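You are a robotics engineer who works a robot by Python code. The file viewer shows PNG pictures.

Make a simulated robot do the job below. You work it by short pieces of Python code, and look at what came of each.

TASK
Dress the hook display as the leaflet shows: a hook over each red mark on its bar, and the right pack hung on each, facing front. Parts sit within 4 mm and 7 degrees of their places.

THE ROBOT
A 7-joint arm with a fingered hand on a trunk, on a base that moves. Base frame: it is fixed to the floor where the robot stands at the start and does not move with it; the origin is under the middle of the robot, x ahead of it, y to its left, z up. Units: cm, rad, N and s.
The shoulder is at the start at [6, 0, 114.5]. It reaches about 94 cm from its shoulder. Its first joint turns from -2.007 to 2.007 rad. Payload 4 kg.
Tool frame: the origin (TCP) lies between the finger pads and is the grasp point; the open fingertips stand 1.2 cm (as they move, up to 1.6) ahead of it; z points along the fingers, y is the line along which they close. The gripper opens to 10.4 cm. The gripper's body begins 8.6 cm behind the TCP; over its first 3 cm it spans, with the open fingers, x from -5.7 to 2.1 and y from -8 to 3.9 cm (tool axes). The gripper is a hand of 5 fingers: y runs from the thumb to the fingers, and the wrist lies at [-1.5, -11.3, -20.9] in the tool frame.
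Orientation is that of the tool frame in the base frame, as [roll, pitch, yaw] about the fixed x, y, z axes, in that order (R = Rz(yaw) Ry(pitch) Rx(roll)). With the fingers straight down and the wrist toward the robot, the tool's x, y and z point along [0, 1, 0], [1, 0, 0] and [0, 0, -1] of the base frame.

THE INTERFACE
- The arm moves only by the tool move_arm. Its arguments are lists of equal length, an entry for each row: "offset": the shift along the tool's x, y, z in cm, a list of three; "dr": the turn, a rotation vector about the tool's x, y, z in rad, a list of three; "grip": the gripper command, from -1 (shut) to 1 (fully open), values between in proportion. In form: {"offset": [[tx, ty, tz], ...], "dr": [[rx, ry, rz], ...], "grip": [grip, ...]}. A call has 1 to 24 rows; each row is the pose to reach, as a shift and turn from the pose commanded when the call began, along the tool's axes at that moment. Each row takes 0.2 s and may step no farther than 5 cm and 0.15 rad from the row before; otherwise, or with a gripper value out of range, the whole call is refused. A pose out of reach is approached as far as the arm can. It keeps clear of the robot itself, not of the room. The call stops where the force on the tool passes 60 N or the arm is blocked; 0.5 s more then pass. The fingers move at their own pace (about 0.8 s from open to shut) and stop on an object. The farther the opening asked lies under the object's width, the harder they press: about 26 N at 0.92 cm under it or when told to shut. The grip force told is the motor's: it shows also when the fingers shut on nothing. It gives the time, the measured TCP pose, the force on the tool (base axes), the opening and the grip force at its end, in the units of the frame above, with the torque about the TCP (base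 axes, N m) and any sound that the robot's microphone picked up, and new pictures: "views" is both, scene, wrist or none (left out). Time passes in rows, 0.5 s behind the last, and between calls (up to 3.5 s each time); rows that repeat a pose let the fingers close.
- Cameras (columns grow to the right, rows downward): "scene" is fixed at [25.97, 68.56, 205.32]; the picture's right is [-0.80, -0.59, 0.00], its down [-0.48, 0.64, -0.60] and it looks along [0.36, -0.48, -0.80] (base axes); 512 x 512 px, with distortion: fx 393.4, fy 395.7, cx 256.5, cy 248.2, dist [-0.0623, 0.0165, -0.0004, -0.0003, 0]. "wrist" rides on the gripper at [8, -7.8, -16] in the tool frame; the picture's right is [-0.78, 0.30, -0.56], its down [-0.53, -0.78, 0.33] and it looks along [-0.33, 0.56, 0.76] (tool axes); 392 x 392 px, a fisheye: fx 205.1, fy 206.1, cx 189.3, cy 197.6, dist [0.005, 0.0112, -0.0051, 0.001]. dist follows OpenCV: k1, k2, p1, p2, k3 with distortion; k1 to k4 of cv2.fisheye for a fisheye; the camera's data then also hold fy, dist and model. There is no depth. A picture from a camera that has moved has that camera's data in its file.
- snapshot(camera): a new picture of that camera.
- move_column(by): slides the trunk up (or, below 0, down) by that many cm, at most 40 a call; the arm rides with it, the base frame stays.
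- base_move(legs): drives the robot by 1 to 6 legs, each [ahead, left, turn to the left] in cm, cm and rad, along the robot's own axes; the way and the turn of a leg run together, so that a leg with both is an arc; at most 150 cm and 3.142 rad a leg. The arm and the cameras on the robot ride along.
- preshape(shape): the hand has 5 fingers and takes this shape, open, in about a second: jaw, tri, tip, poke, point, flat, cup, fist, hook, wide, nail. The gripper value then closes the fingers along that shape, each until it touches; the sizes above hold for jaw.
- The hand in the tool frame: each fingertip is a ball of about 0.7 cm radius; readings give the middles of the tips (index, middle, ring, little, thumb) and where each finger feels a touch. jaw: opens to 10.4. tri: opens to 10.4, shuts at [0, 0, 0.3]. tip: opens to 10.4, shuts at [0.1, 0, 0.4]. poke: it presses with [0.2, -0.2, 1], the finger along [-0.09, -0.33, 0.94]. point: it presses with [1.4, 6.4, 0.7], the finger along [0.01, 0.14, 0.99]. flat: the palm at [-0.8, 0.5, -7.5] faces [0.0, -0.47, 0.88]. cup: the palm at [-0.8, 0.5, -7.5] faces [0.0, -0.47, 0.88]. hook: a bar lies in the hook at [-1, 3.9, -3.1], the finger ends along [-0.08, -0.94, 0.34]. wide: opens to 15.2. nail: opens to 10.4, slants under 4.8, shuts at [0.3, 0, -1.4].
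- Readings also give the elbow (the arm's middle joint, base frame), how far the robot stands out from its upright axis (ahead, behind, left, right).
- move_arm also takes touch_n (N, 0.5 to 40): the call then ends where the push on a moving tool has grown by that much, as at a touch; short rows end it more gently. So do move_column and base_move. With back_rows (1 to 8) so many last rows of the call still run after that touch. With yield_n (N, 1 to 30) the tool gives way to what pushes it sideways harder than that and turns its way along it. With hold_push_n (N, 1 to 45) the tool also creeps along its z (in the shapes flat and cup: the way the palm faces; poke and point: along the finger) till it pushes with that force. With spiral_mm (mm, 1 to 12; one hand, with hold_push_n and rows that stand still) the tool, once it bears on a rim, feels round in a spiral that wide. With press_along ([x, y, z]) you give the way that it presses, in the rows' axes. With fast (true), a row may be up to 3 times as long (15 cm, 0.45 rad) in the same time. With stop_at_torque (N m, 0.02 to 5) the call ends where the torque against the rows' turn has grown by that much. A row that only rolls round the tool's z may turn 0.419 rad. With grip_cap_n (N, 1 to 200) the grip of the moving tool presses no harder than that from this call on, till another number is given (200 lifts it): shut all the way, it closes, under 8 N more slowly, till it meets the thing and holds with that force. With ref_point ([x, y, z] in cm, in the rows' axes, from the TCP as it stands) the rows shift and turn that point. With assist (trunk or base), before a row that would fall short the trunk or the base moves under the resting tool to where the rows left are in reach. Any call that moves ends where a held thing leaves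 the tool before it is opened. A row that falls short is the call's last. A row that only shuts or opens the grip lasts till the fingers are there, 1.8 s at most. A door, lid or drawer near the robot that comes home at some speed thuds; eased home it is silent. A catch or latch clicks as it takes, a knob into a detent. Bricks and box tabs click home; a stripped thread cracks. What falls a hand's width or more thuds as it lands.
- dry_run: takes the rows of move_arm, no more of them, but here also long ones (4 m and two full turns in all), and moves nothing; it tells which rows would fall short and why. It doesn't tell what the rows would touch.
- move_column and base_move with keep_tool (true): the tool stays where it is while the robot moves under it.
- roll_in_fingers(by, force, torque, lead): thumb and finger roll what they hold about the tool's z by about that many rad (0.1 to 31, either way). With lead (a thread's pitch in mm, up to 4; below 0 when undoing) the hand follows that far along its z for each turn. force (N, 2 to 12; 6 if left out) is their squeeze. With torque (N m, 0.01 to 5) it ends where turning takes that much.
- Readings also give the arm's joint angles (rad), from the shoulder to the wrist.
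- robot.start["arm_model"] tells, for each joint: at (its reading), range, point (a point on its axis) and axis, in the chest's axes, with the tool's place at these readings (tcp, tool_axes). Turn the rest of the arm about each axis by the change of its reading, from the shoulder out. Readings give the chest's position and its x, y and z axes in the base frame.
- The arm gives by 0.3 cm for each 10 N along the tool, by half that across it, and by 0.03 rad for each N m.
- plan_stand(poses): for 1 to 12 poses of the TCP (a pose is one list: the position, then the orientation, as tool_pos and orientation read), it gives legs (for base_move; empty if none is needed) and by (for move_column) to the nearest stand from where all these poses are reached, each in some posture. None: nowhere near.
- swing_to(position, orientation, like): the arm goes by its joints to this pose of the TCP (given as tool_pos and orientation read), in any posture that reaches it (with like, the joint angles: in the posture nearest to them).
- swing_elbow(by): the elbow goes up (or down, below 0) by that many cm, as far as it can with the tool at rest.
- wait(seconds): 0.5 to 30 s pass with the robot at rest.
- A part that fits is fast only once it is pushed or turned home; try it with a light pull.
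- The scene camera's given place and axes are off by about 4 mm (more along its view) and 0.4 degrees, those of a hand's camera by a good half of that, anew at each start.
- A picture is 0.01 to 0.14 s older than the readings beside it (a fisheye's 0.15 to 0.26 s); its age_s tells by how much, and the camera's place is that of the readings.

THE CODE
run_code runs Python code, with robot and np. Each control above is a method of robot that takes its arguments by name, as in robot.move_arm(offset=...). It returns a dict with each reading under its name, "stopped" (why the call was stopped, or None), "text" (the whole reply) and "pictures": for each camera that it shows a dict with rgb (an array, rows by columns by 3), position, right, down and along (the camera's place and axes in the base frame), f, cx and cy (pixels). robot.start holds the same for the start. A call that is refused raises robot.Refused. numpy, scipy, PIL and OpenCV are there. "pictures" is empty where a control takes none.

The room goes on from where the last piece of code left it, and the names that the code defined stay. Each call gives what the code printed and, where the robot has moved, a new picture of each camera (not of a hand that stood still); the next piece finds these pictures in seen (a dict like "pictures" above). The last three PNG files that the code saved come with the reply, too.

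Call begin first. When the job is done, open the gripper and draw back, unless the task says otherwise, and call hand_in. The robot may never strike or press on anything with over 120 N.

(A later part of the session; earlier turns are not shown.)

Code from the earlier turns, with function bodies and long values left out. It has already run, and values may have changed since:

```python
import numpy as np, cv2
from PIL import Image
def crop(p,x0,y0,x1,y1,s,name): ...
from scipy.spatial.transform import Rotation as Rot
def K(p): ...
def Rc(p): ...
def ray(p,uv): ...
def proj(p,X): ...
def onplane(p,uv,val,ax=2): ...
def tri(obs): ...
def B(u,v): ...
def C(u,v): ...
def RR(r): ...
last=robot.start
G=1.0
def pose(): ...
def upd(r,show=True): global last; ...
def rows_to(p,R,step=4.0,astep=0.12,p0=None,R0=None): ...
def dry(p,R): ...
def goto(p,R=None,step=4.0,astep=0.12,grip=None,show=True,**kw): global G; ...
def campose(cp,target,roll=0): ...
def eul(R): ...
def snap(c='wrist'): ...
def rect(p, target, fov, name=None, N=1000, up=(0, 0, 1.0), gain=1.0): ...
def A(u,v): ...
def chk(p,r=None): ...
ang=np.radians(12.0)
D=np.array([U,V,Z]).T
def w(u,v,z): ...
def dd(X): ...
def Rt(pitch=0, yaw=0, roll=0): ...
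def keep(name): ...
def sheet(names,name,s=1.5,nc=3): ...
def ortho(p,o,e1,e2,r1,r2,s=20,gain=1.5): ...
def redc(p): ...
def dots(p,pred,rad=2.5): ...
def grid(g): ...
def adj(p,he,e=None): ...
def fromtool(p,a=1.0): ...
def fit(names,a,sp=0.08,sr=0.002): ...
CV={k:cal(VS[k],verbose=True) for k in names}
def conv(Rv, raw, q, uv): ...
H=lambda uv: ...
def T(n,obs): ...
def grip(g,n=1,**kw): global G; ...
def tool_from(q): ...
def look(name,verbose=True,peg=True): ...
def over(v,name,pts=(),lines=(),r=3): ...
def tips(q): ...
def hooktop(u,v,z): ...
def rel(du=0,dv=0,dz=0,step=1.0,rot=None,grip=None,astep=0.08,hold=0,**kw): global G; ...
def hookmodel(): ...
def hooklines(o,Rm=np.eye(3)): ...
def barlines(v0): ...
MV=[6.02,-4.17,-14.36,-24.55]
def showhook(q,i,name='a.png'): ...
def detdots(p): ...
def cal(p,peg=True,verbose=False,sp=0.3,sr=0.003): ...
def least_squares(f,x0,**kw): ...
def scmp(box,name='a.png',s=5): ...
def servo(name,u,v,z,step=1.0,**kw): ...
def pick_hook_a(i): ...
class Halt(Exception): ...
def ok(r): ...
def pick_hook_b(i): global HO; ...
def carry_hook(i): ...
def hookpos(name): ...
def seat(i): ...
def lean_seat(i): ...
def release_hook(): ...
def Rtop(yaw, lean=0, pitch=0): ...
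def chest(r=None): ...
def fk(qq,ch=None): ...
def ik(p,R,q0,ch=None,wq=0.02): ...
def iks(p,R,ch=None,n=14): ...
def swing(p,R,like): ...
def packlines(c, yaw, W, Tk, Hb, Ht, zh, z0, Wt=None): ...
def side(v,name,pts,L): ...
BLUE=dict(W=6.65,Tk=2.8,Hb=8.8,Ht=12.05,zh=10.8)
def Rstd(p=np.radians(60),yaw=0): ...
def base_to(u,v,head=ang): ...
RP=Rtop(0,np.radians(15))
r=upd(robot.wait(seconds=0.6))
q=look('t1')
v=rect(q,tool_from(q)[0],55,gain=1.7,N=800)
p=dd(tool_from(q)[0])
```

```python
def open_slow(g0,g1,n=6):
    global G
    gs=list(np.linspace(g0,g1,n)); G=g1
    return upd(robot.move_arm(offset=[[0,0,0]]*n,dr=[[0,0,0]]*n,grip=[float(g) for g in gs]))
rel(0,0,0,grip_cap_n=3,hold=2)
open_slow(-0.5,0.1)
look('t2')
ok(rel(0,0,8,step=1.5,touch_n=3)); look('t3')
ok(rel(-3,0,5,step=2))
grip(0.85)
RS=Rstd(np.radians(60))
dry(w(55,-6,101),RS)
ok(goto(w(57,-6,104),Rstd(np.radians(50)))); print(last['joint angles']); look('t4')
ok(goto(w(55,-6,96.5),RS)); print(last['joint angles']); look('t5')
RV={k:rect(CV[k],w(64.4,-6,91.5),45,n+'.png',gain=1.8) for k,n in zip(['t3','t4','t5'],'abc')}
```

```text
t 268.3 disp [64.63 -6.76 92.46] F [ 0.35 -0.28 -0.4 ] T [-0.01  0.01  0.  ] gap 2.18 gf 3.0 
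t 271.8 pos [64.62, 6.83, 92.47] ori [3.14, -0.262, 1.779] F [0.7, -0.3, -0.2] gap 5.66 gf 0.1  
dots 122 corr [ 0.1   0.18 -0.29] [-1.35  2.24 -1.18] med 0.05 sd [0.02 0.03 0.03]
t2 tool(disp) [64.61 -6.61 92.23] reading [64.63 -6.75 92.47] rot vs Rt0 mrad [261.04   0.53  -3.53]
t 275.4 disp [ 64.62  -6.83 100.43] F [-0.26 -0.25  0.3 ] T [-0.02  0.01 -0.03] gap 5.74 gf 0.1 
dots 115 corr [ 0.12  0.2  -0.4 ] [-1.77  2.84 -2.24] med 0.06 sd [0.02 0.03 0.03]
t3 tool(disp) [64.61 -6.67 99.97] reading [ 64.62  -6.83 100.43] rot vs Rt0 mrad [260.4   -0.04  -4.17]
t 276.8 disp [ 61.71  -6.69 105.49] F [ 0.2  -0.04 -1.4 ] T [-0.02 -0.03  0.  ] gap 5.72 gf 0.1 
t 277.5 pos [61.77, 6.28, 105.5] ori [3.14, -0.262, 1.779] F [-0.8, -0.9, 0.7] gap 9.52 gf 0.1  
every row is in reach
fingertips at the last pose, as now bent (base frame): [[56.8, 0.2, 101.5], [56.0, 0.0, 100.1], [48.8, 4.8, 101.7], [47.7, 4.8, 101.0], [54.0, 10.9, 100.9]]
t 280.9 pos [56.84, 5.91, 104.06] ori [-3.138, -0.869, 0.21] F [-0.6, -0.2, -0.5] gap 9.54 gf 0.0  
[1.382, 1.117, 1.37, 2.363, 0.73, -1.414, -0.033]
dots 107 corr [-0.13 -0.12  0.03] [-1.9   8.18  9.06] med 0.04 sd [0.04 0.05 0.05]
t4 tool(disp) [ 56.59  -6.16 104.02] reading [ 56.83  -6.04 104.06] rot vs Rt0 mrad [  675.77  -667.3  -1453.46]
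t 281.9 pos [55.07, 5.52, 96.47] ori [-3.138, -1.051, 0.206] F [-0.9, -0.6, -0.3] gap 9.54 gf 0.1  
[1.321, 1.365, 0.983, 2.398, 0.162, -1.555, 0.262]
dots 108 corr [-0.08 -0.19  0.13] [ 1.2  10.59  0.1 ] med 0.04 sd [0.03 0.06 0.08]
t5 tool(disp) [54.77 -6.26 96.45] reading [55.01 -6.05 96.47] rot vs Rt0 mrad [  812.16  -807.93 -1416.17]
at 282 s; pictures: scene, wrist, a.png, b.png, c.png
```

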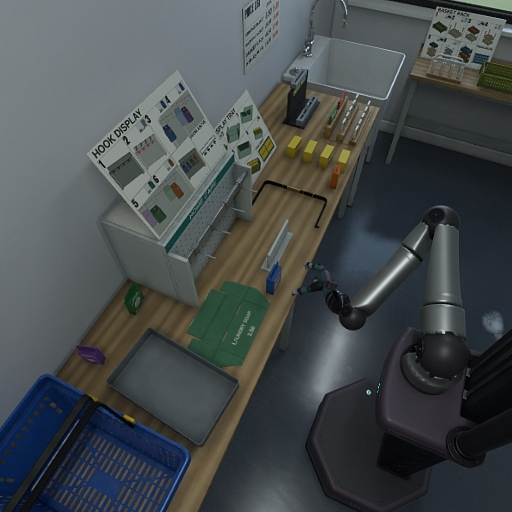

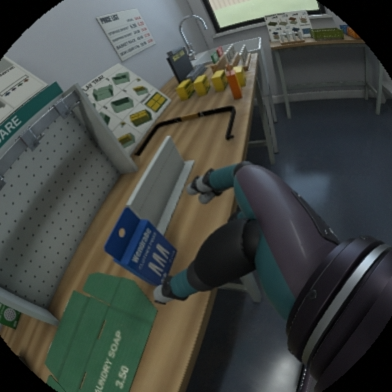

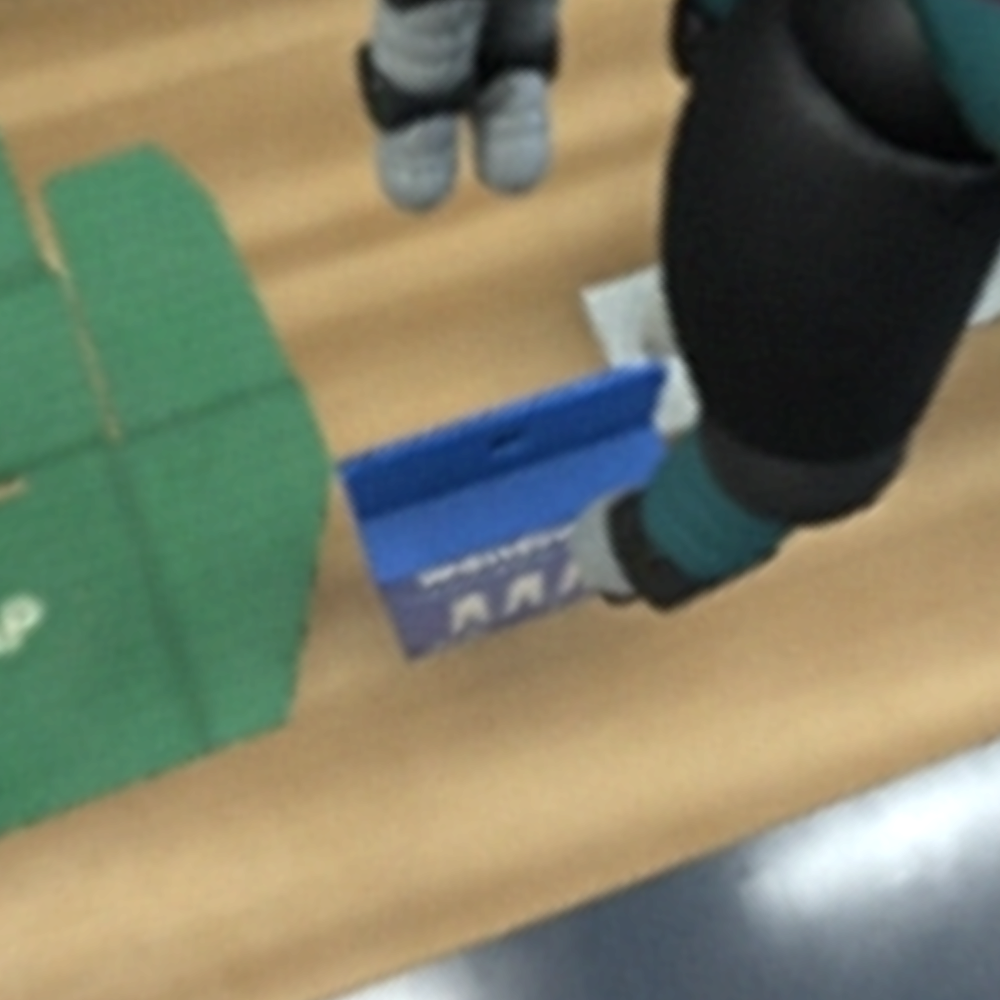

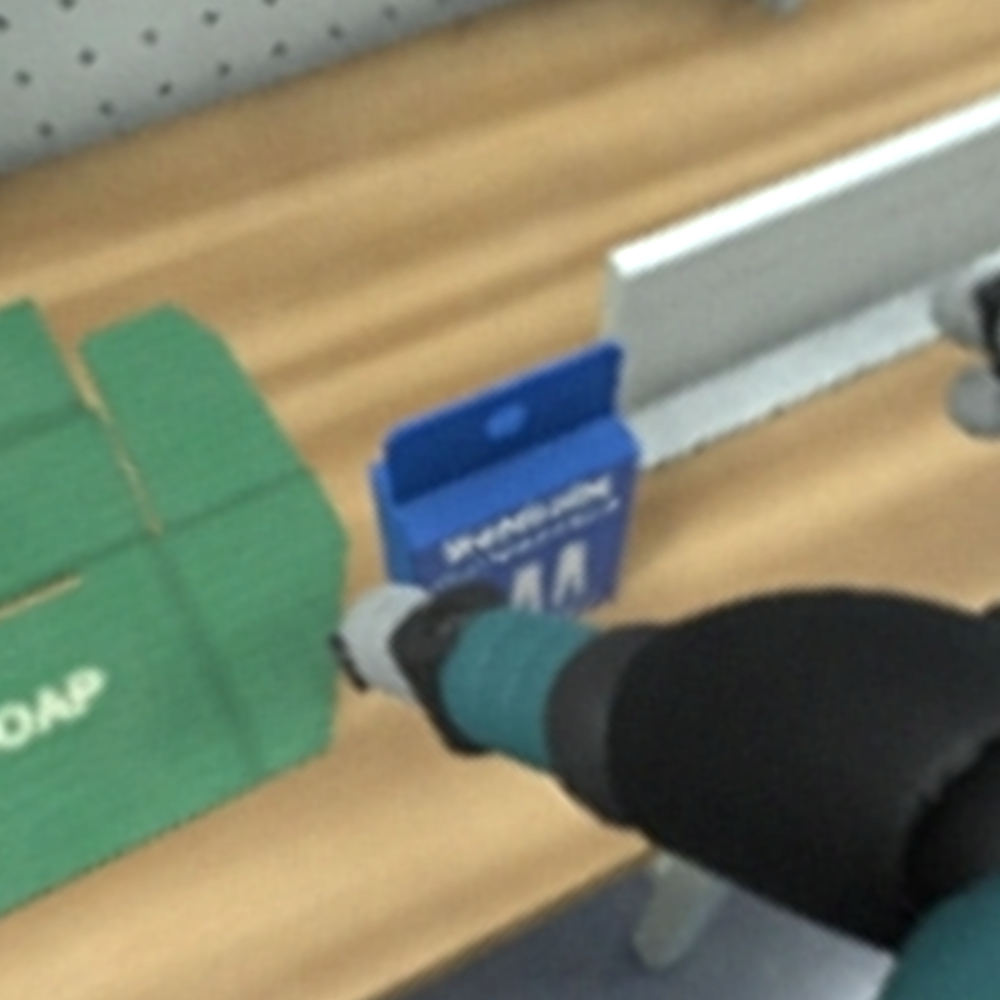

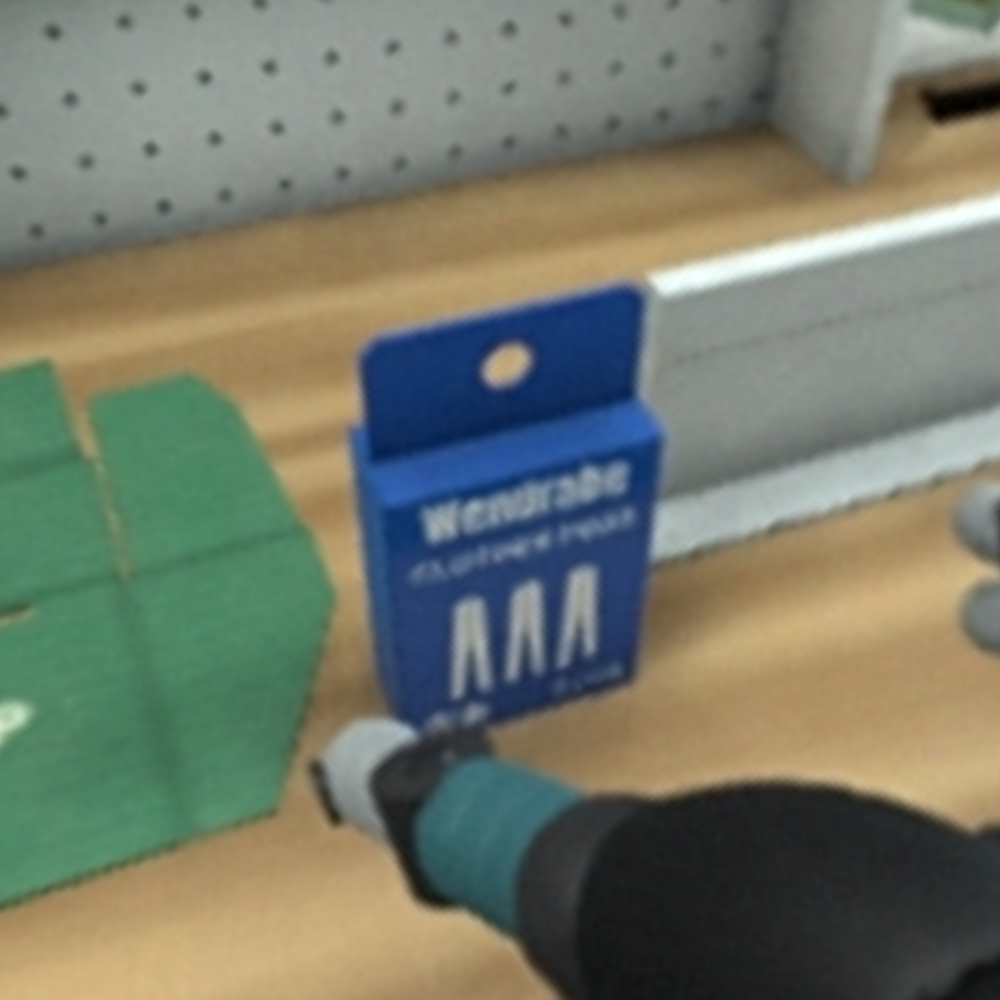

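```python
def ppts(m):
    W,Tk,Hb,Ht,zh,Wt=m['W'],m['Tk'],m['Hb'],m['Ht'],m['zh'],m['Wt']
    d={'hole':(0,0,zh),'tabL':(0,Wt/2,Ht),'tabR':(0,-Wt/2,Ht),'rootL':(-0.08,Wt/2,Hb),'rootR':(-0.08,-Wt/2,Hb)}
    for a,x in (('F',-1),('B',1)):
        for b,y in (('L',1),('R',-1)):
            d['top'+a+b]=(x*Tk/2,y*W/2,Hb); d['bot'+a+b]=(x*Tk/2,y*W/2,0)
    return {k:np.array(v,float) for k,v in d.items()}
KEYS=['W','Tk','Hb','Ht','zh','Wt']
def fitpack(obs,c0,yaw0,m0,z0=84.6,sm=0.3,sz=0.3):
    x0=np.r_[c0,z0,yaw0,[m0[k] for k in KEYS]]
    def f(x):
        m=dict(zip(KEYS,x[4:])); pp=ppts(m); Rz=Rot.from_euler('z',x[3]).as_matrix(); r=[]
        for v,o in obs:
            for k,uv in o.items(): r.append((proj(v,D@(x[:3]+Rz@pp[k]))-uv)/3)
        return np.r_[np.ravel(r),(x[4:]-x0[4:])/sm,(x[2]-z0)/sz]
    s=least_squares(f,x0,loss='soft_l1'); x=s.x; m=dict(zip(KEYS,np.round(x[4:],2).tolist()))
    print('centre',x[:3],'yaw deg',round(np.degrees(x[3]),1),m,'res px',np.round(np.abs(s.fun[:-7]).max()*3,1)); return x[:4],m
BLUE['Wt']=6.2
obs=[(RV['t3'],dict(hole=(510,441),tabL=(338,468),tabR=(667,362),topFL=(378,582),botFL=(410,660),rootL=(361,519))),
     (RV['t4'],dict(hole=(506,420),tabL=(383,437),tabR=(622,338),topFL=(410,545),topFR=(640,450),topBL=(371,467),botFR=(615,598),rootL=(396,503),rootR=(616,414))),
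     (RV['t5'],dict(hole=(507,364),tabL=(360,340),tabR=(644,279),topFL=(381,504),topFR=(664,433),topBL=(349,429),botFR=(637,682),rootL=(372,462),rootR=(637,398)))]
PX,BLUE=fitpack(obs,(64.4,-6),0,BLUE)
Image.fromarray(np.hstack([over(RV[k],None,(),packlines(PX[:2],PX[3],z0=PX[2],**BLUE))[250:750,250:750] for k in RV])).save('a.png')
```

```text
centre [64.25 -6.11 84.77] yaw deg -1.1 {'W': 6.62, 'Tk': 2.72, 'Hb': 9.05, 'Ht': 12.29, 'zh': 10.85, 'Wt': 6.38} res px 4.3
at 282 s; pictures: a.png
```

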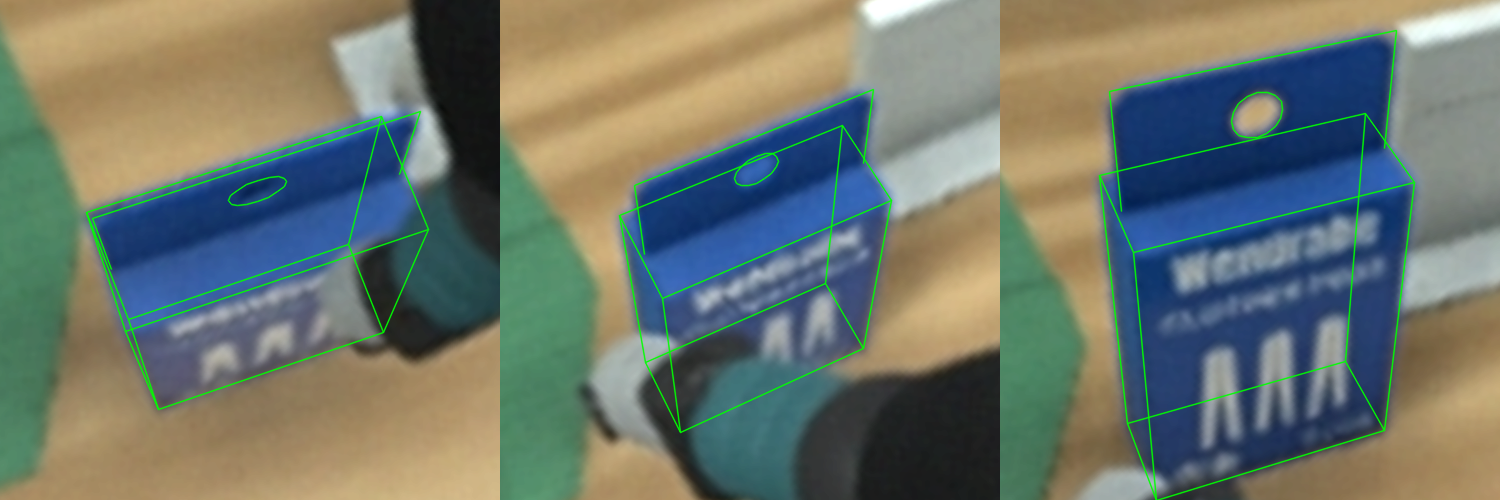

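```python
def std_approach(PX,m,hg):
    global RSg,TG
    RSg=Rstd(np.radians(60),PX[3])
    zt=dd(RSg[:,2]); TG=np.array([PX[0],PX[1],PX[2]+hg])-0.35*zt
    grip((m['W']+2.2)/10.4*2-1,grip_cap_n=6)
    look('u0'); ok(servo('u0',*(TG-4*zt),R=RSg,step=1.5,touch_n=3))
    look('u1'); ok(servo('u1',*TG,R=RSg,step=0.8,touch_n=2.5))
    q=look('u2'); print('target',TG)
    side(rect(q,w(PX[0],PX[1],PX[2]+hg+1),55,gain=1.7,N=800),'a.png',tips(q),packlines(PX[:2],PX[3],z0=PX[2],**m))
std_approach(PX,BLUE,6.2); print(last['fingertips'])
```

```text
t 283.4 pos [55.07, 5.52, 96.47] ori [-3.141, -1.048, 0.209] F [0.3, -1.7, 0.5] gap 8.77 gf 0.1  
dots 106 corr [-0.22 -0.17 -0.12] [ 2.42  5.44 -1.21] med 0.04 sd [0.03 0.06 0.08]
u0 tool(disp) [54.69 -6.24 96.24] reading [55.01 -6.05 96.47] rot vs Rt0 mrad [  814.36  -810.4  -1416.95]
t 286.5 disp [60.81 -5.75 93.27] F [0.18 0.37 0.1 ] T [-0.02 -0.02  0.  ] gap 8.72 gf 0.0 
dots 110 corr [-0.17 -0.2  -0.11] [ 1.14  3.81 -0.22] med 0.04 sd [0.02 0.04 0.05]
u1 tool(disp) [60.51 -6.   93.15] reading [60.81 -5.75 93.27] rot vs Rt0 mrad [  805.75  -826.16 -1426.84]
t 288.7 disp [64.29 -5.9  91.33] F [-0.13  0.84 -0.3 ] T [-0.01  0.   -0.02] gap 8.72 gf 0.0 
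dots 110 corr [-0.24 -0.1  -0.18] [ 1.59  3.4  -0.14] med 0.04 sd [0.02 0.03 0.04]
u2 tool(disp) [64.04 -6.05 91.08] reading [64.29 -5.9  91.33] rot vs Rt0 mrad [  806.95  -826.3  -1426.44]
target [63.95 -6.1  91.15]
[[0.9, 5.18, 0.32], [-0.92, 5.11, 0.34], [-2.47, -0.67, -5.6], [-3.61, -0.82, -6.28], [-0.07, -5.23, 0.35]]
at 289 s; pictures: scene, wrist, a.png
```

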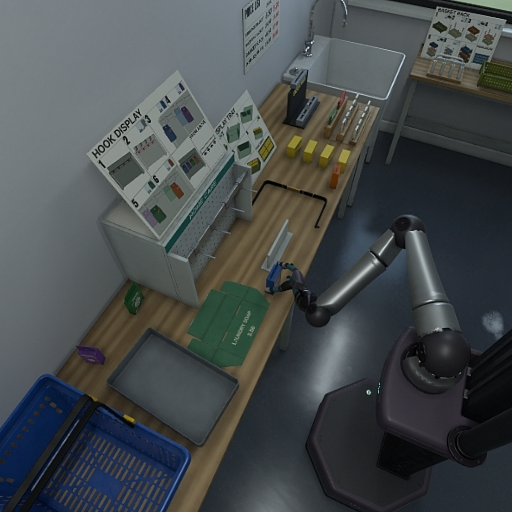

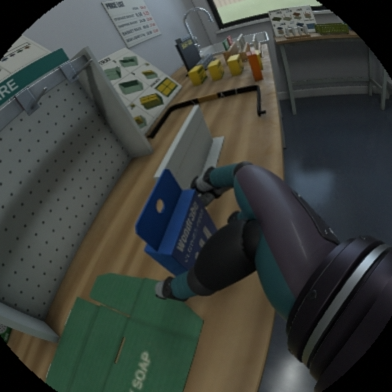

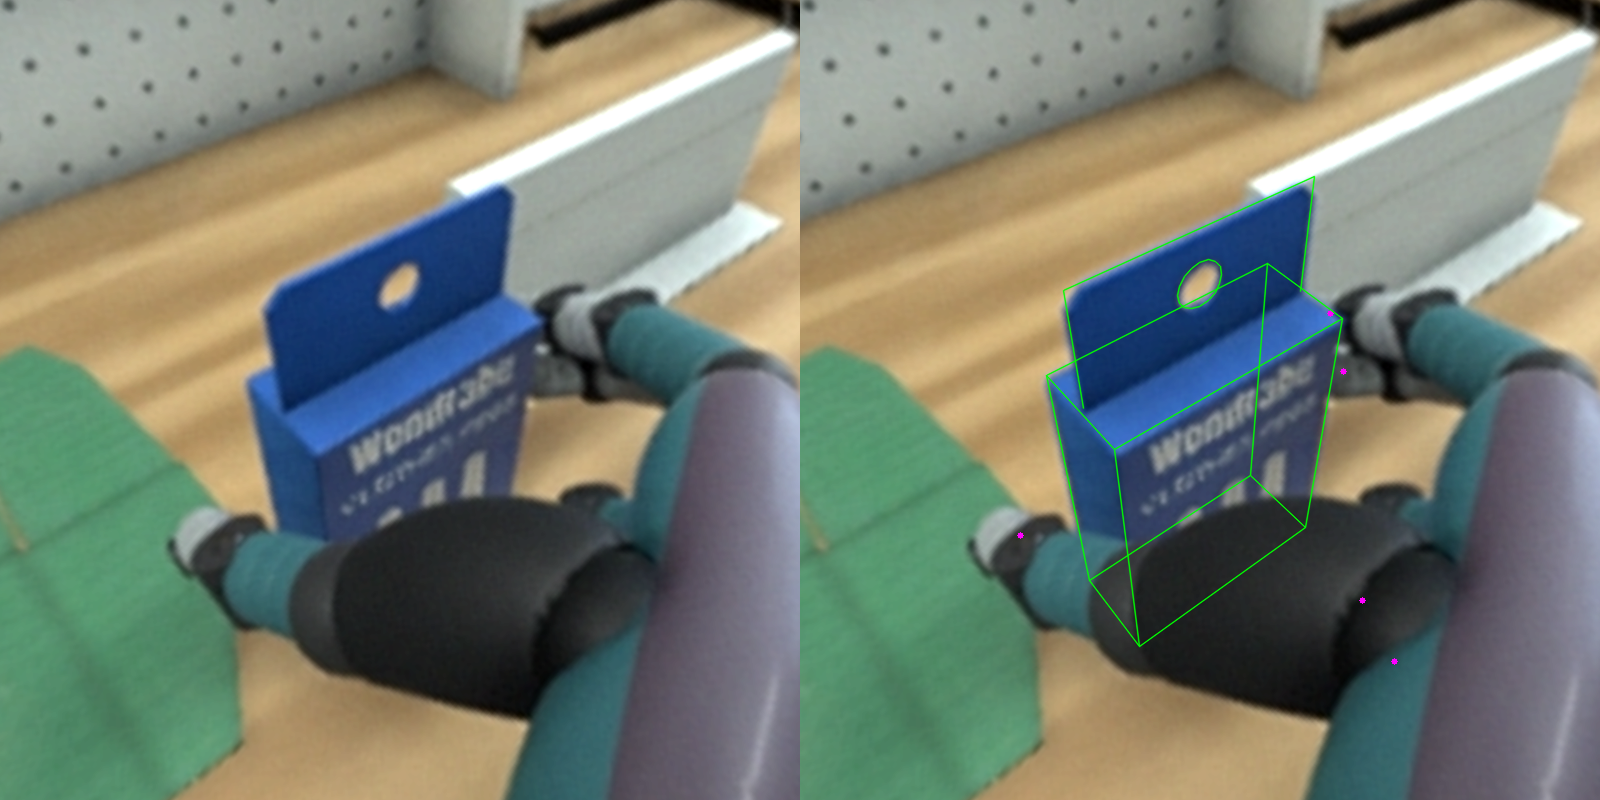

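```python
def std_grasp(PX,m):
    global PT_p,PT_R
    r=grip(-1,grip_cap_n=6); print(r.get('touch'))
    r=rel(0,0,0,grip_cap_n=12,hold=2); print(r.get('touch'))
    q=look('u3'); p,R=tool_from(q)
    PT_p=R.T@(w(*PX[:3])-p); PT_R=R.T@D@Rot.from_euler('z',PX[3]).as_matrix()
    ok(rel(0,0,3,step=0.7,touch_n=5)); print(last.get('touch'))
    q=look('u4'); return inhand(q,m)
def packlines3(o,Rm,m):
    return [[o+Rm@dd(a) for a in l] for l in packlines((0,0),0,z0=0,**m)]
def inhand(q,m,name='a.png',fov=45,extra=[]):
    p,R=tool_from(q); o=p+R@PT_p; Rm=R@PT_R
    v=rect(q,o+Rm@[0,0,m['zh']-2],fov,gain=1.8,N=800)
    side(v,name,(),packlines3(o,Rm,m)+extra); print('hole at',dd(o+Rm@[0,0,m['zh']]),'pack rot deg',np.degrees(Rot.from_matrix(D.T@Rm).as_rotvec())); return v
v=std_grasp(PX,BLUE)
```

```text
t 290.3 pos [64.08, 7.61, 91.35] ori [3.131, -1.051, 0.202] F [0.5, 0.1, 0.2] gap 6.24 gf 5.6  
[[0.87, 3.21, 0.39], [-0.94, 3.2, 0.39], None, None, [0.0, -3.4, 0.27]]
t 291.2 disp [64.25 -5.89 91.35] F [0.19 0.88 0.7 ] T [0.02 0.02 0.03] gap 6.02 gf 11.8 
[[0.97, 3.22, 0.39], [-0.93, 3.2, 0.43], None, None, [0.0, -3.38, 0.34]]
dots 111 corr [-0.14 -0.13 -0.25] [ 0.59  3.09 -0.42] med 0.04 sd [0.02 0.03 0.04]
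u3 tool(disp) [64.11 -6.08 91.04] reading [64.25 -5.89 91.35] rot vs Rt0 mrad [  807.31  -826.24 -1426.48]
t 293.1 disp [64.21 -6.   94.48] F [ 0.29 -0.06 -0.1 ] T [-0.03  0.02 -0.01] gap 5.96 gf 11.8 
[[0.87, 3.18, 0.36], [-0.92, 3.17, 0.4], None, None, [0.04, -3.43, 0.24]]
dots 114 corr [-0.02 -0.04 -0.24] [ 1.54  4.66 -0.64] med 0.04 sd [0.02 0.03 0.04]
u4 tool(disp) [64.08 -6.12 94.1 ] reading [64.21 -6.   94.48] rot vs Rt0 mrad [  806.39  -826.48 -1427.39]
hole at [64.22 -6.15 98.68] pack rot deg [-0.01  0.03 -1.17]
at 293 s; pictures: scene, wrist, a.png
```

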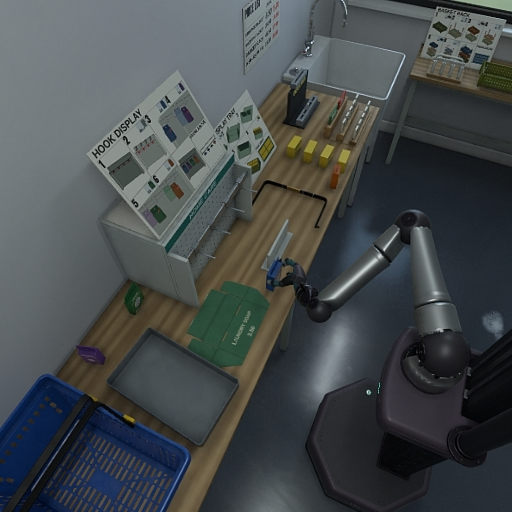

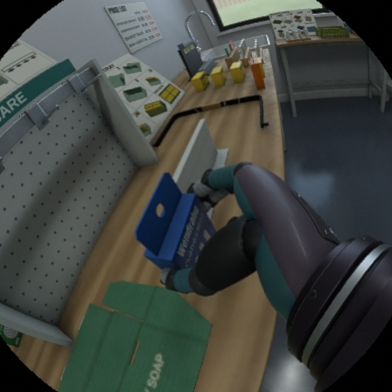

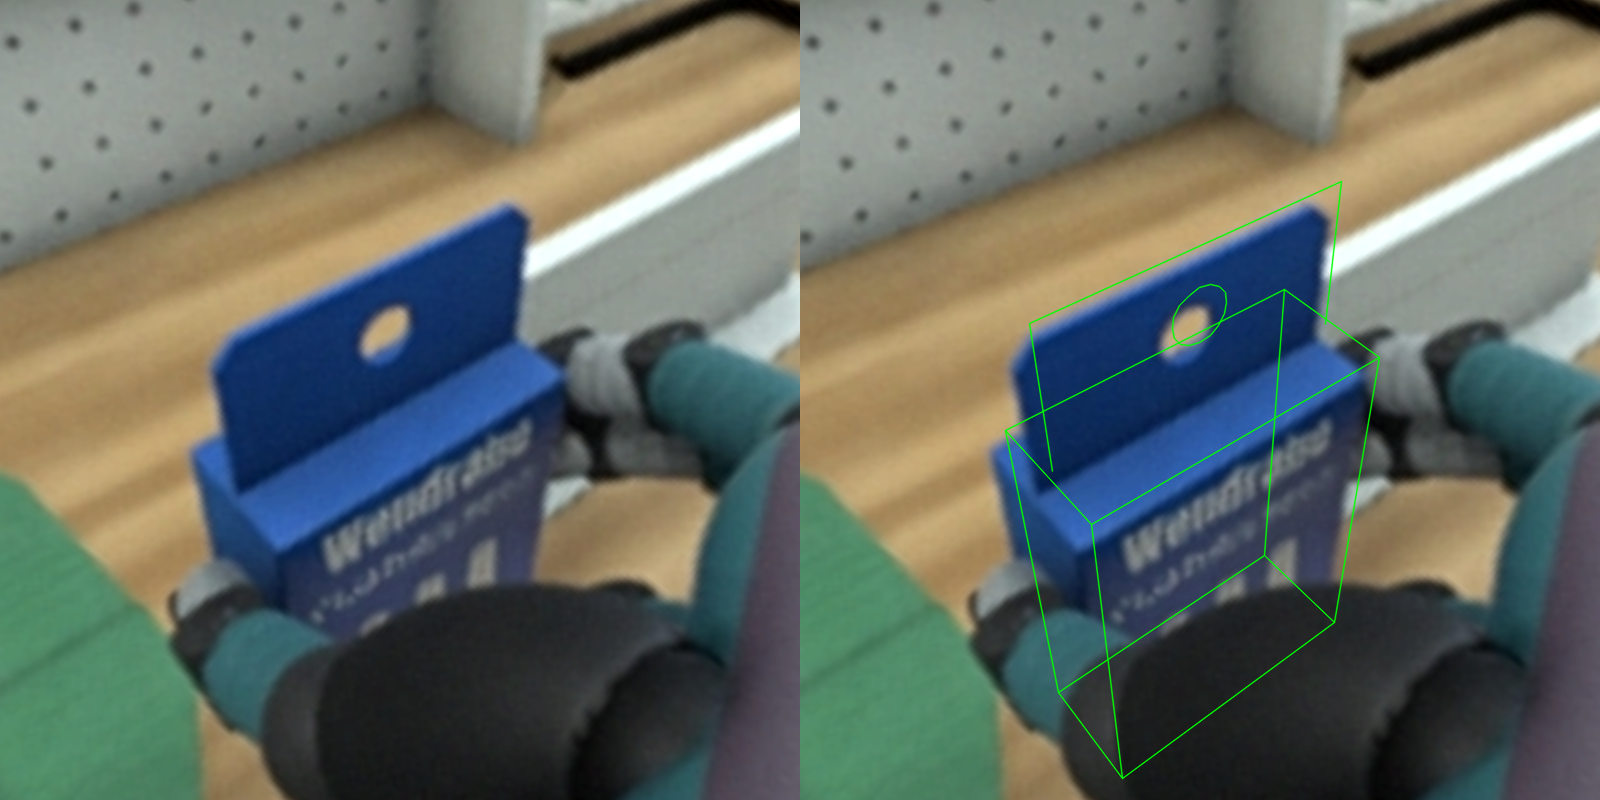

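```python
def refit(q,v,o,m,st=0.3,sr=0.04):
    global PT_p,PT_R
    p,R=tool_from(q); pp=ppts(m); c=np.array([0,0,m['Hb']-2.8])
    o0=p+R@PT_p; R0=R@PT_R
    def mk(x):
        Rm=Rot.from_rotvec(x[3:]).as_matrix()@R0; return o0+R0@c+x[:3]-Rm@c,Rm
    def f(x):
        a,Rm=mk(x); return np.r_[np.ravel([(proj(v,a+Rm@pp[k])-uv)/(1.5 if k=='hole' else 3) for k,uv in o.items()]),x[:3]/st,x[3:]/sr]
    s=least_squares(f,np.zeros(6),loss='soft_l1',x_scale=np.r_[[.1]*3,[.01]*3]); a,Rm=mk(s.x)
    print('shift',dd(s.x[:3]),np.degrees(dd(s.x[3:])),'max res',np.abs(s.fun[:-6]).max())
    PT_p=R.T@(a-p); PT_R=R.T@Rm
refit(CV['u4'],v,dict(hole=(385,336),tabL=(213,346),tabR=(529,198),topFL=(279,549),topFR=(566,378),topBL=(191,454),rootL=(239,494),rootR=(516,340)),BLUE)
inhand(CV['u4'],BLUE,'b.png')
def tool_for(hole,m,Rp=None):
    Rp=D if Rp is None else Rp
    R=Rp@PT_R.T; return w(*hole)-R@(PT_p+PT_R@[0,0,m['zh']]),R
def holepos(name,m):
    p,R=tool_from(CV[name]); return dd(p+R@(PT_p+PT_R@[0,0,m['zh']]))
def prong(i): return [[w(85.15,MV[i],108.67),w(79.17,MV[i],109.45)]]
p,R=tool_for((68,0,109.4),BLUE); ok(goto(p,R,step=3))
p,R=tool_for((74,MV[0],109.4),BLUE); ok(goto(p,R,step=3)); print(last['joint angles'])
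q=look('w1'); vv=inhand(q,BLUE,'a.png',extra=prong(0))
```

```text
shift [-0.12  0.41 -0.16] [ 0.14 -0.03  0.66] max res 1.320985158380381
hole at [64.1  -5.75 98.51] pack rot deg [ 0.13  0.01 -0.51]
t 294.7 pos [66.54, 13.82, 105.02] ori [3.133, -1.046, 0.205] F [0.3, -0.5, -0.3] gap 5.93 gf 12.2  
t 296.4 pos [71.13, 20.94, 104.78] ori [3.136, -1.048, 0.205] F [-0.5, 0.2, 0.0] gap 5.93 gf 11.9  
[0.763, 1.368, 1.311, 1.873, 0.576, -1.642, 0.03]
dots 91 corr [ 0.1   0.07 -0.14] [0.78 3.23 0.83] med 0.07 sd [0.02 0.02 0.02]
w1 tool(disp) [ 73.96   5.73 104.57] reading [ 73.93   5.69 104.78] rot vs Rt0 mrad [  808.95  -820.38 -1419.91]
hole at [ 73.98   6.1  108.98] pack rot deg [0.17 0.07 0.02]
at 296 s; pictures: scene, wrist, b.png, a.png
```

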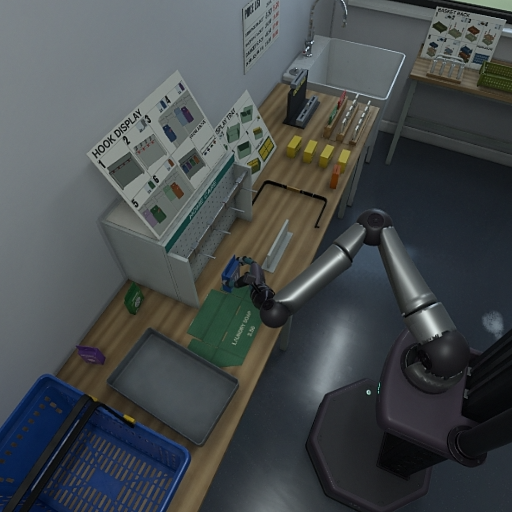

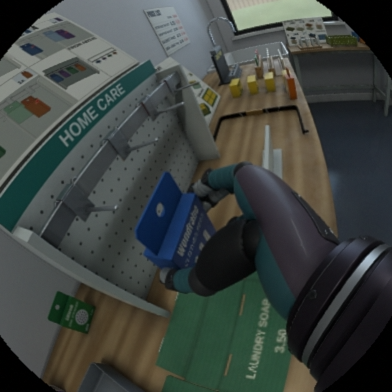

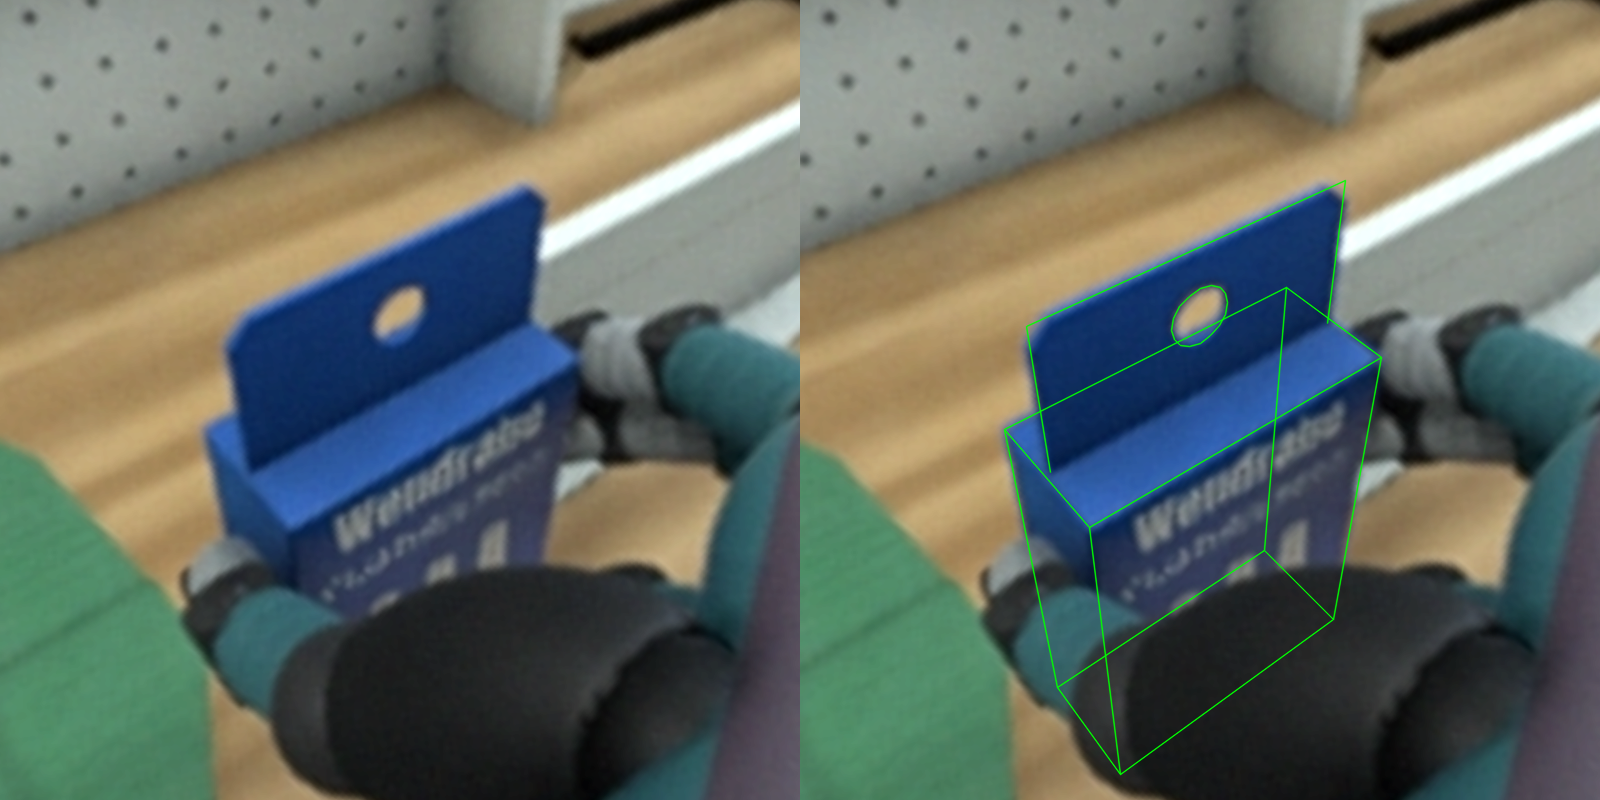

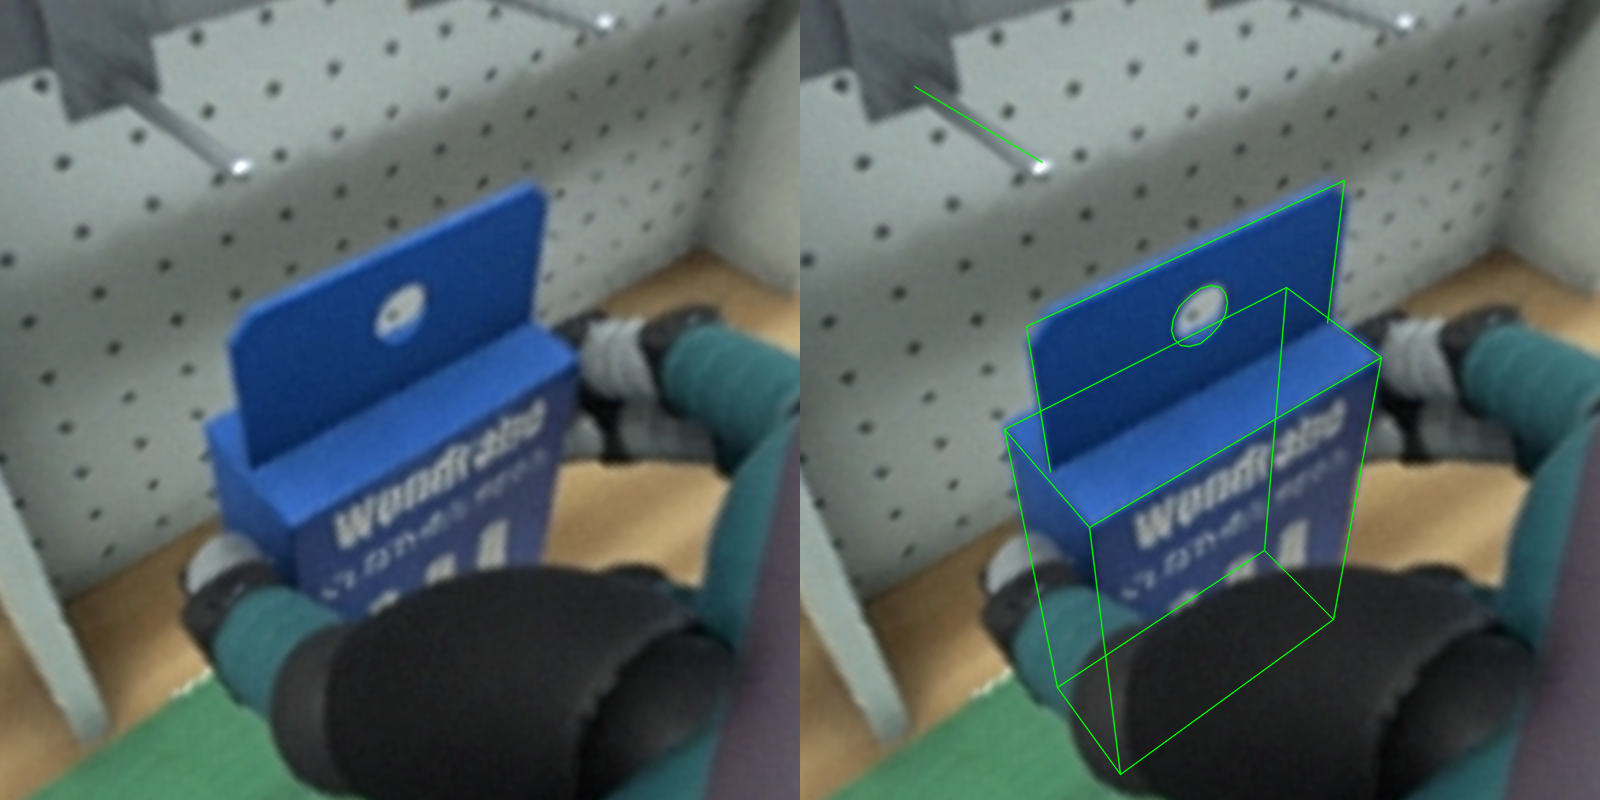

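```python
def hole_to(name,m,t,step=0.5,touch_n=2,**kw):
    d=np.array(t)-holepos(name,m); return rel(*d,step=step,touch_n=touch_n,**kw)
ok(hole_to('w1',BLUE,(77.5,6.1,109.45),step=1)); look('w2'); print(holepos('w2',BLUE))
ok(hole_to('w2',BLUE,(78.6,6.1,109.42),step=0.3)); q=look('w3'); vv=inhand(q,BLUE,'a.png',fov=25,extra=prong(0))
```

```text
t 298.3 disp [ 77.55   5.64 105.26] F [-0.44 -0.62 -2.  ] T [0.   0.02 0.01] gap 5.93 gf 11.7 
dots 69 corr [-0.11  0.02 -0.06] [2.13 3.74 0.65] med 0.07 sd [0.02 0.02 0.02]
w2 tool(disp) [ 77.42   5.64 105.14] reading [ 77.55   5.64 105.26] rot vs Rt0 mrad [  808.87  -818.47 -1421.26]
[ 77.45   6.   109.56]
t 299.6 disp [ 78.73   5.63 105.11] F [ 0.1  -0.02 -0.7 ] T [-0.02 -0.02  0.02] gap 5.93 gf 12.2 
dots 66 corr [ 0.04  0.06 -0.1 ] [1.24 2.27 0.39] med 0.08 sd [0.02 0.02 0.02]
w3 tool(disp) [ 78.7    5.71 105.01] reading [ 78.73   5.63 105.11] rot vs Rt0 mrad [  809.51  -820.17 -1420.62]
hole at [ 78.72   6.07 109.43] pack rot deg [ 0.21  0.07 -0.  ]
at 300 s; pictures: scene, wrist, a.png
```

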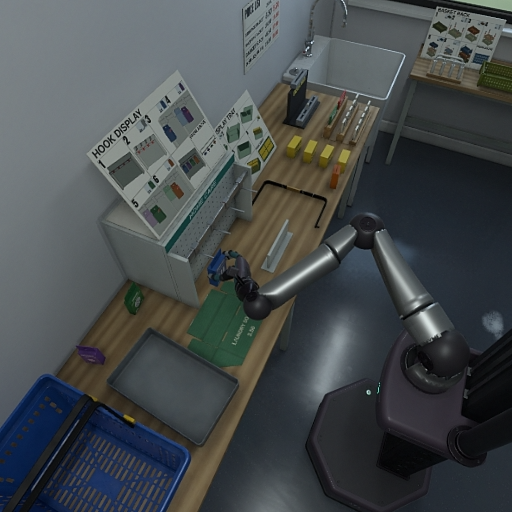

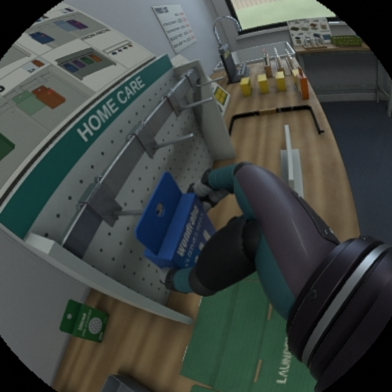

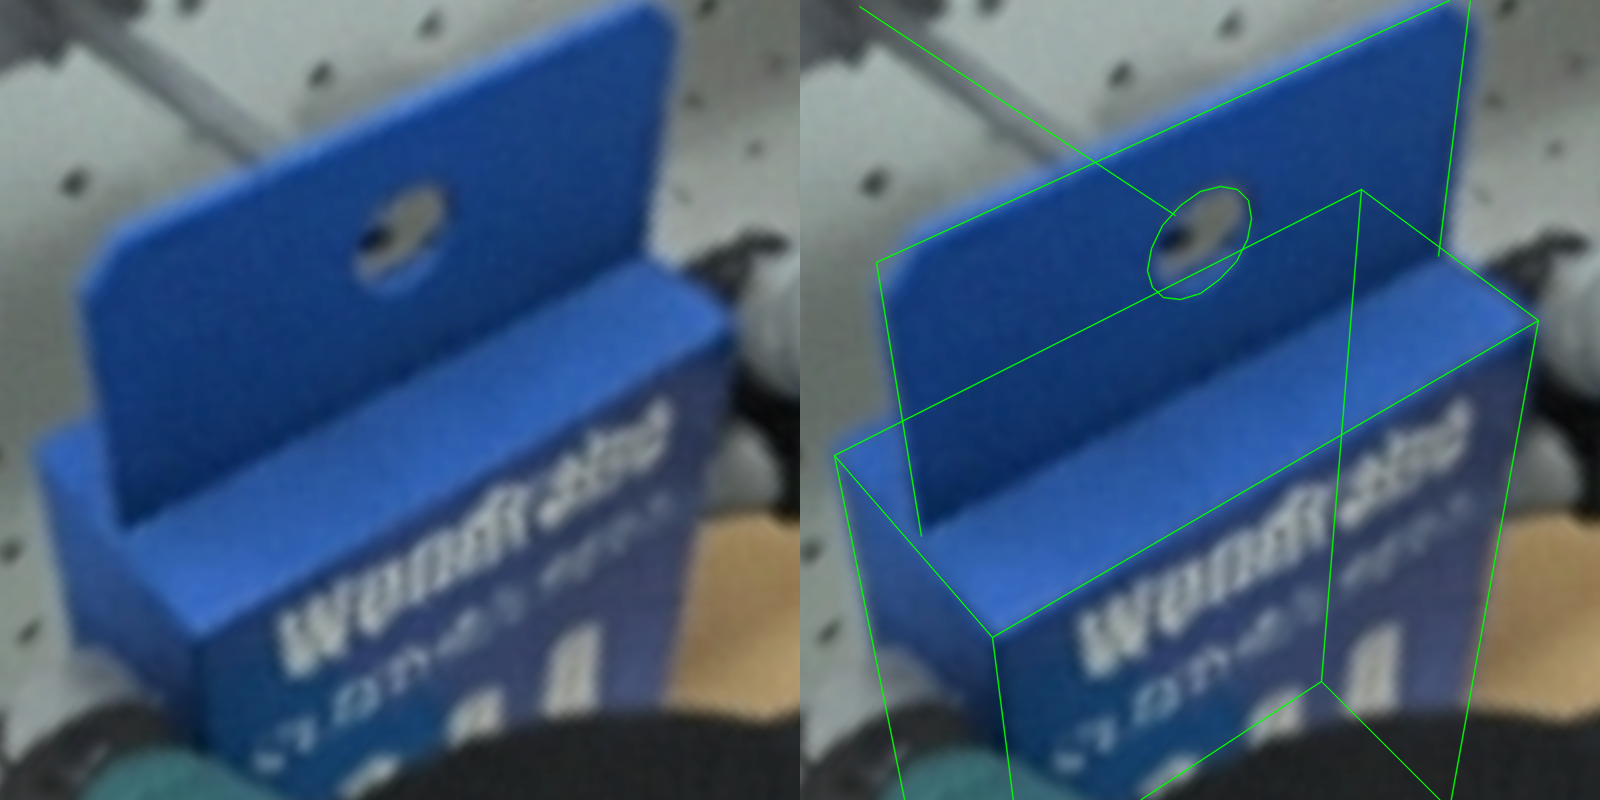

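```python
r=hole_to('w3',BLUE,(79.8,6.12,109.3),step=0.15,touch_n=2)
q=look('w4'); vv=inhand(q,BLUE,'a.png',fov=25,extra=prong(0))
```

```text
t 301.6 disp [ 79.83   5.75 105.05] F [-0.29  0.06 -1.2 ] T [-0.03 -0.01 -0.02] gap 5.88 gf 12.3 
dots 57 corr [-0.02 -0.03 -0.07] [2.89 3.02 0.36] med 0.08 sd [0.02 0.02 0.02]
w4 tool(disp) [ 79.79   5.77 104.95] reading [ 79.83   5.75 105.05] rot vs Rt0 mrad [  809.89  -819.31 -1420.05]
hole at [ 79.82   6.13 109.37] pack rot deg [0.23 0.08 0.05]
at 302 s; pictures: scene, wrist, a.png
```

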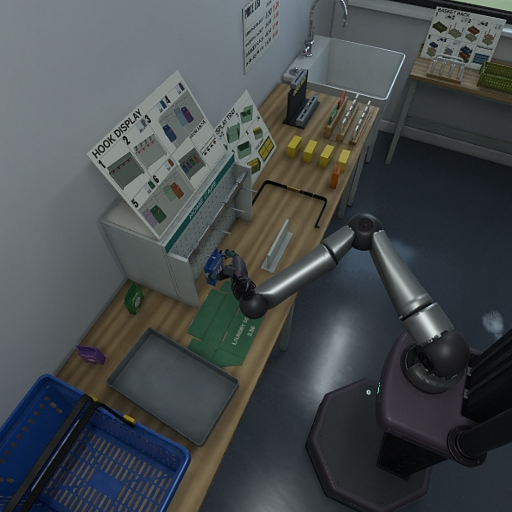

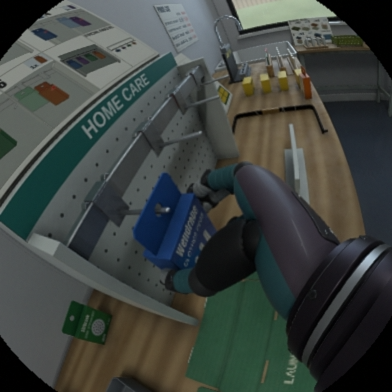

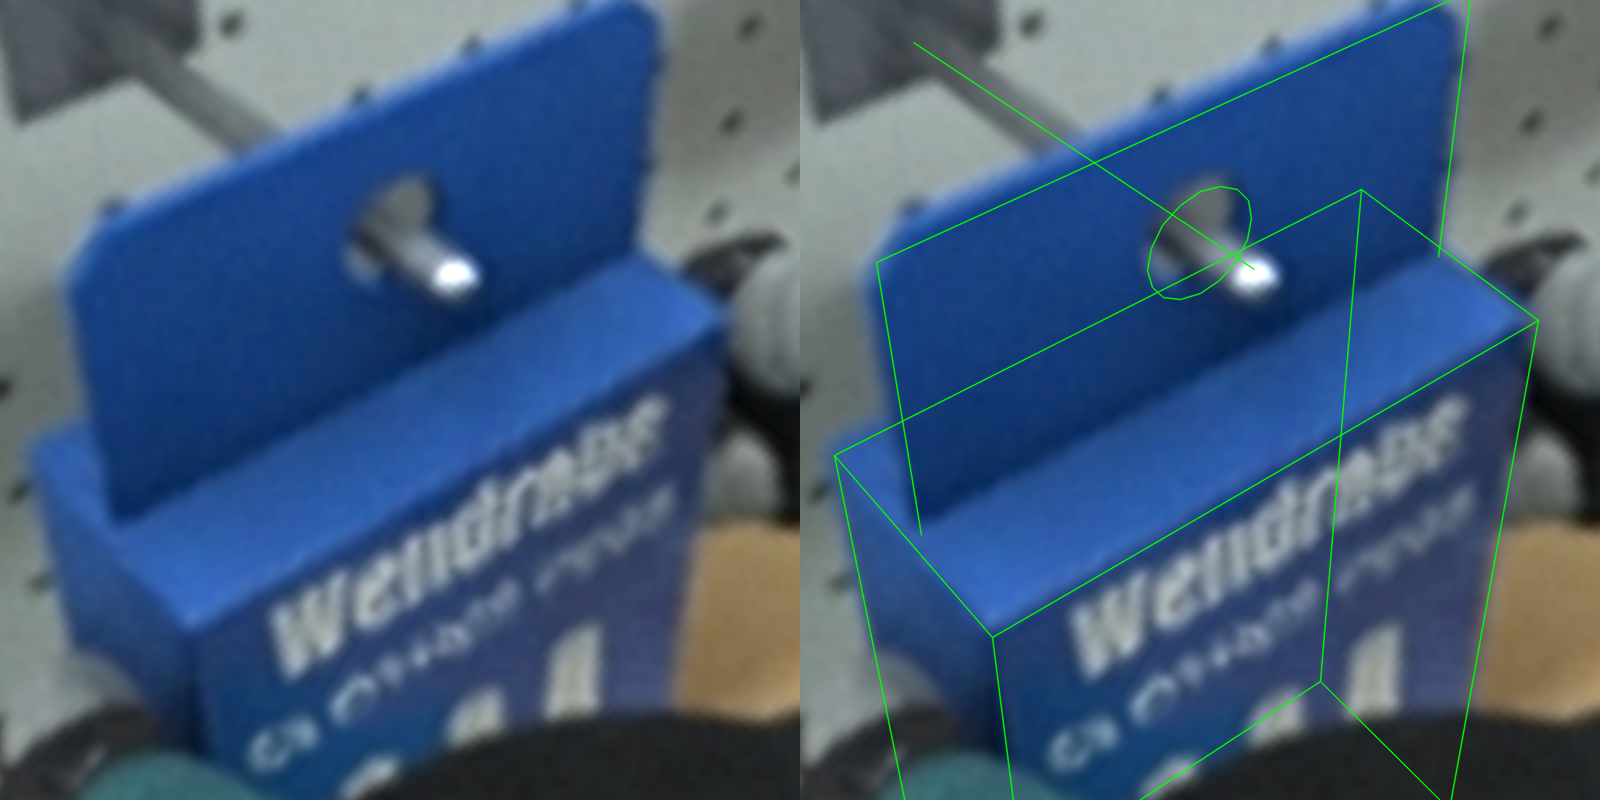

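```python
r=hole_to('w4',BLUE,(81.9,6.08,108.9),step=0.25,touch_n=2.5)
q=look('w5'); vv=inhand(q,BLUE,'a.png',fov=45,extra=prong(0)); print(last['touch'])
```

```text
t 303.9 disp [ 81.98   5.64 104.52] F [-0.12 -0.59 -0.4 ] T [ 0.    0.   -0.02] gap 5.88 gf 12.2 
dots 56 corr [ 0.12  0.05 -0.04] [2.49 2.94 0.88] med 0.11 sd [0.02 0.02 0.02]
w5 tool(disp) [ 82.     5.73 104.4 ] reading [ 81.98   5.64 104.52] rot vs Rt0 mrad [  809.94  -818.54 -1419.94]
hole at [ 82.03   6.09 108.82] pack rot deg [0.25 0.1  0.08]
[[0.91, 3.08, 0.37], [-0.92, 3.09, 0.33], None, None, [0.07, -3.45, 0.36]]
at 304 s; pictures: scene, wrist, a.png
```

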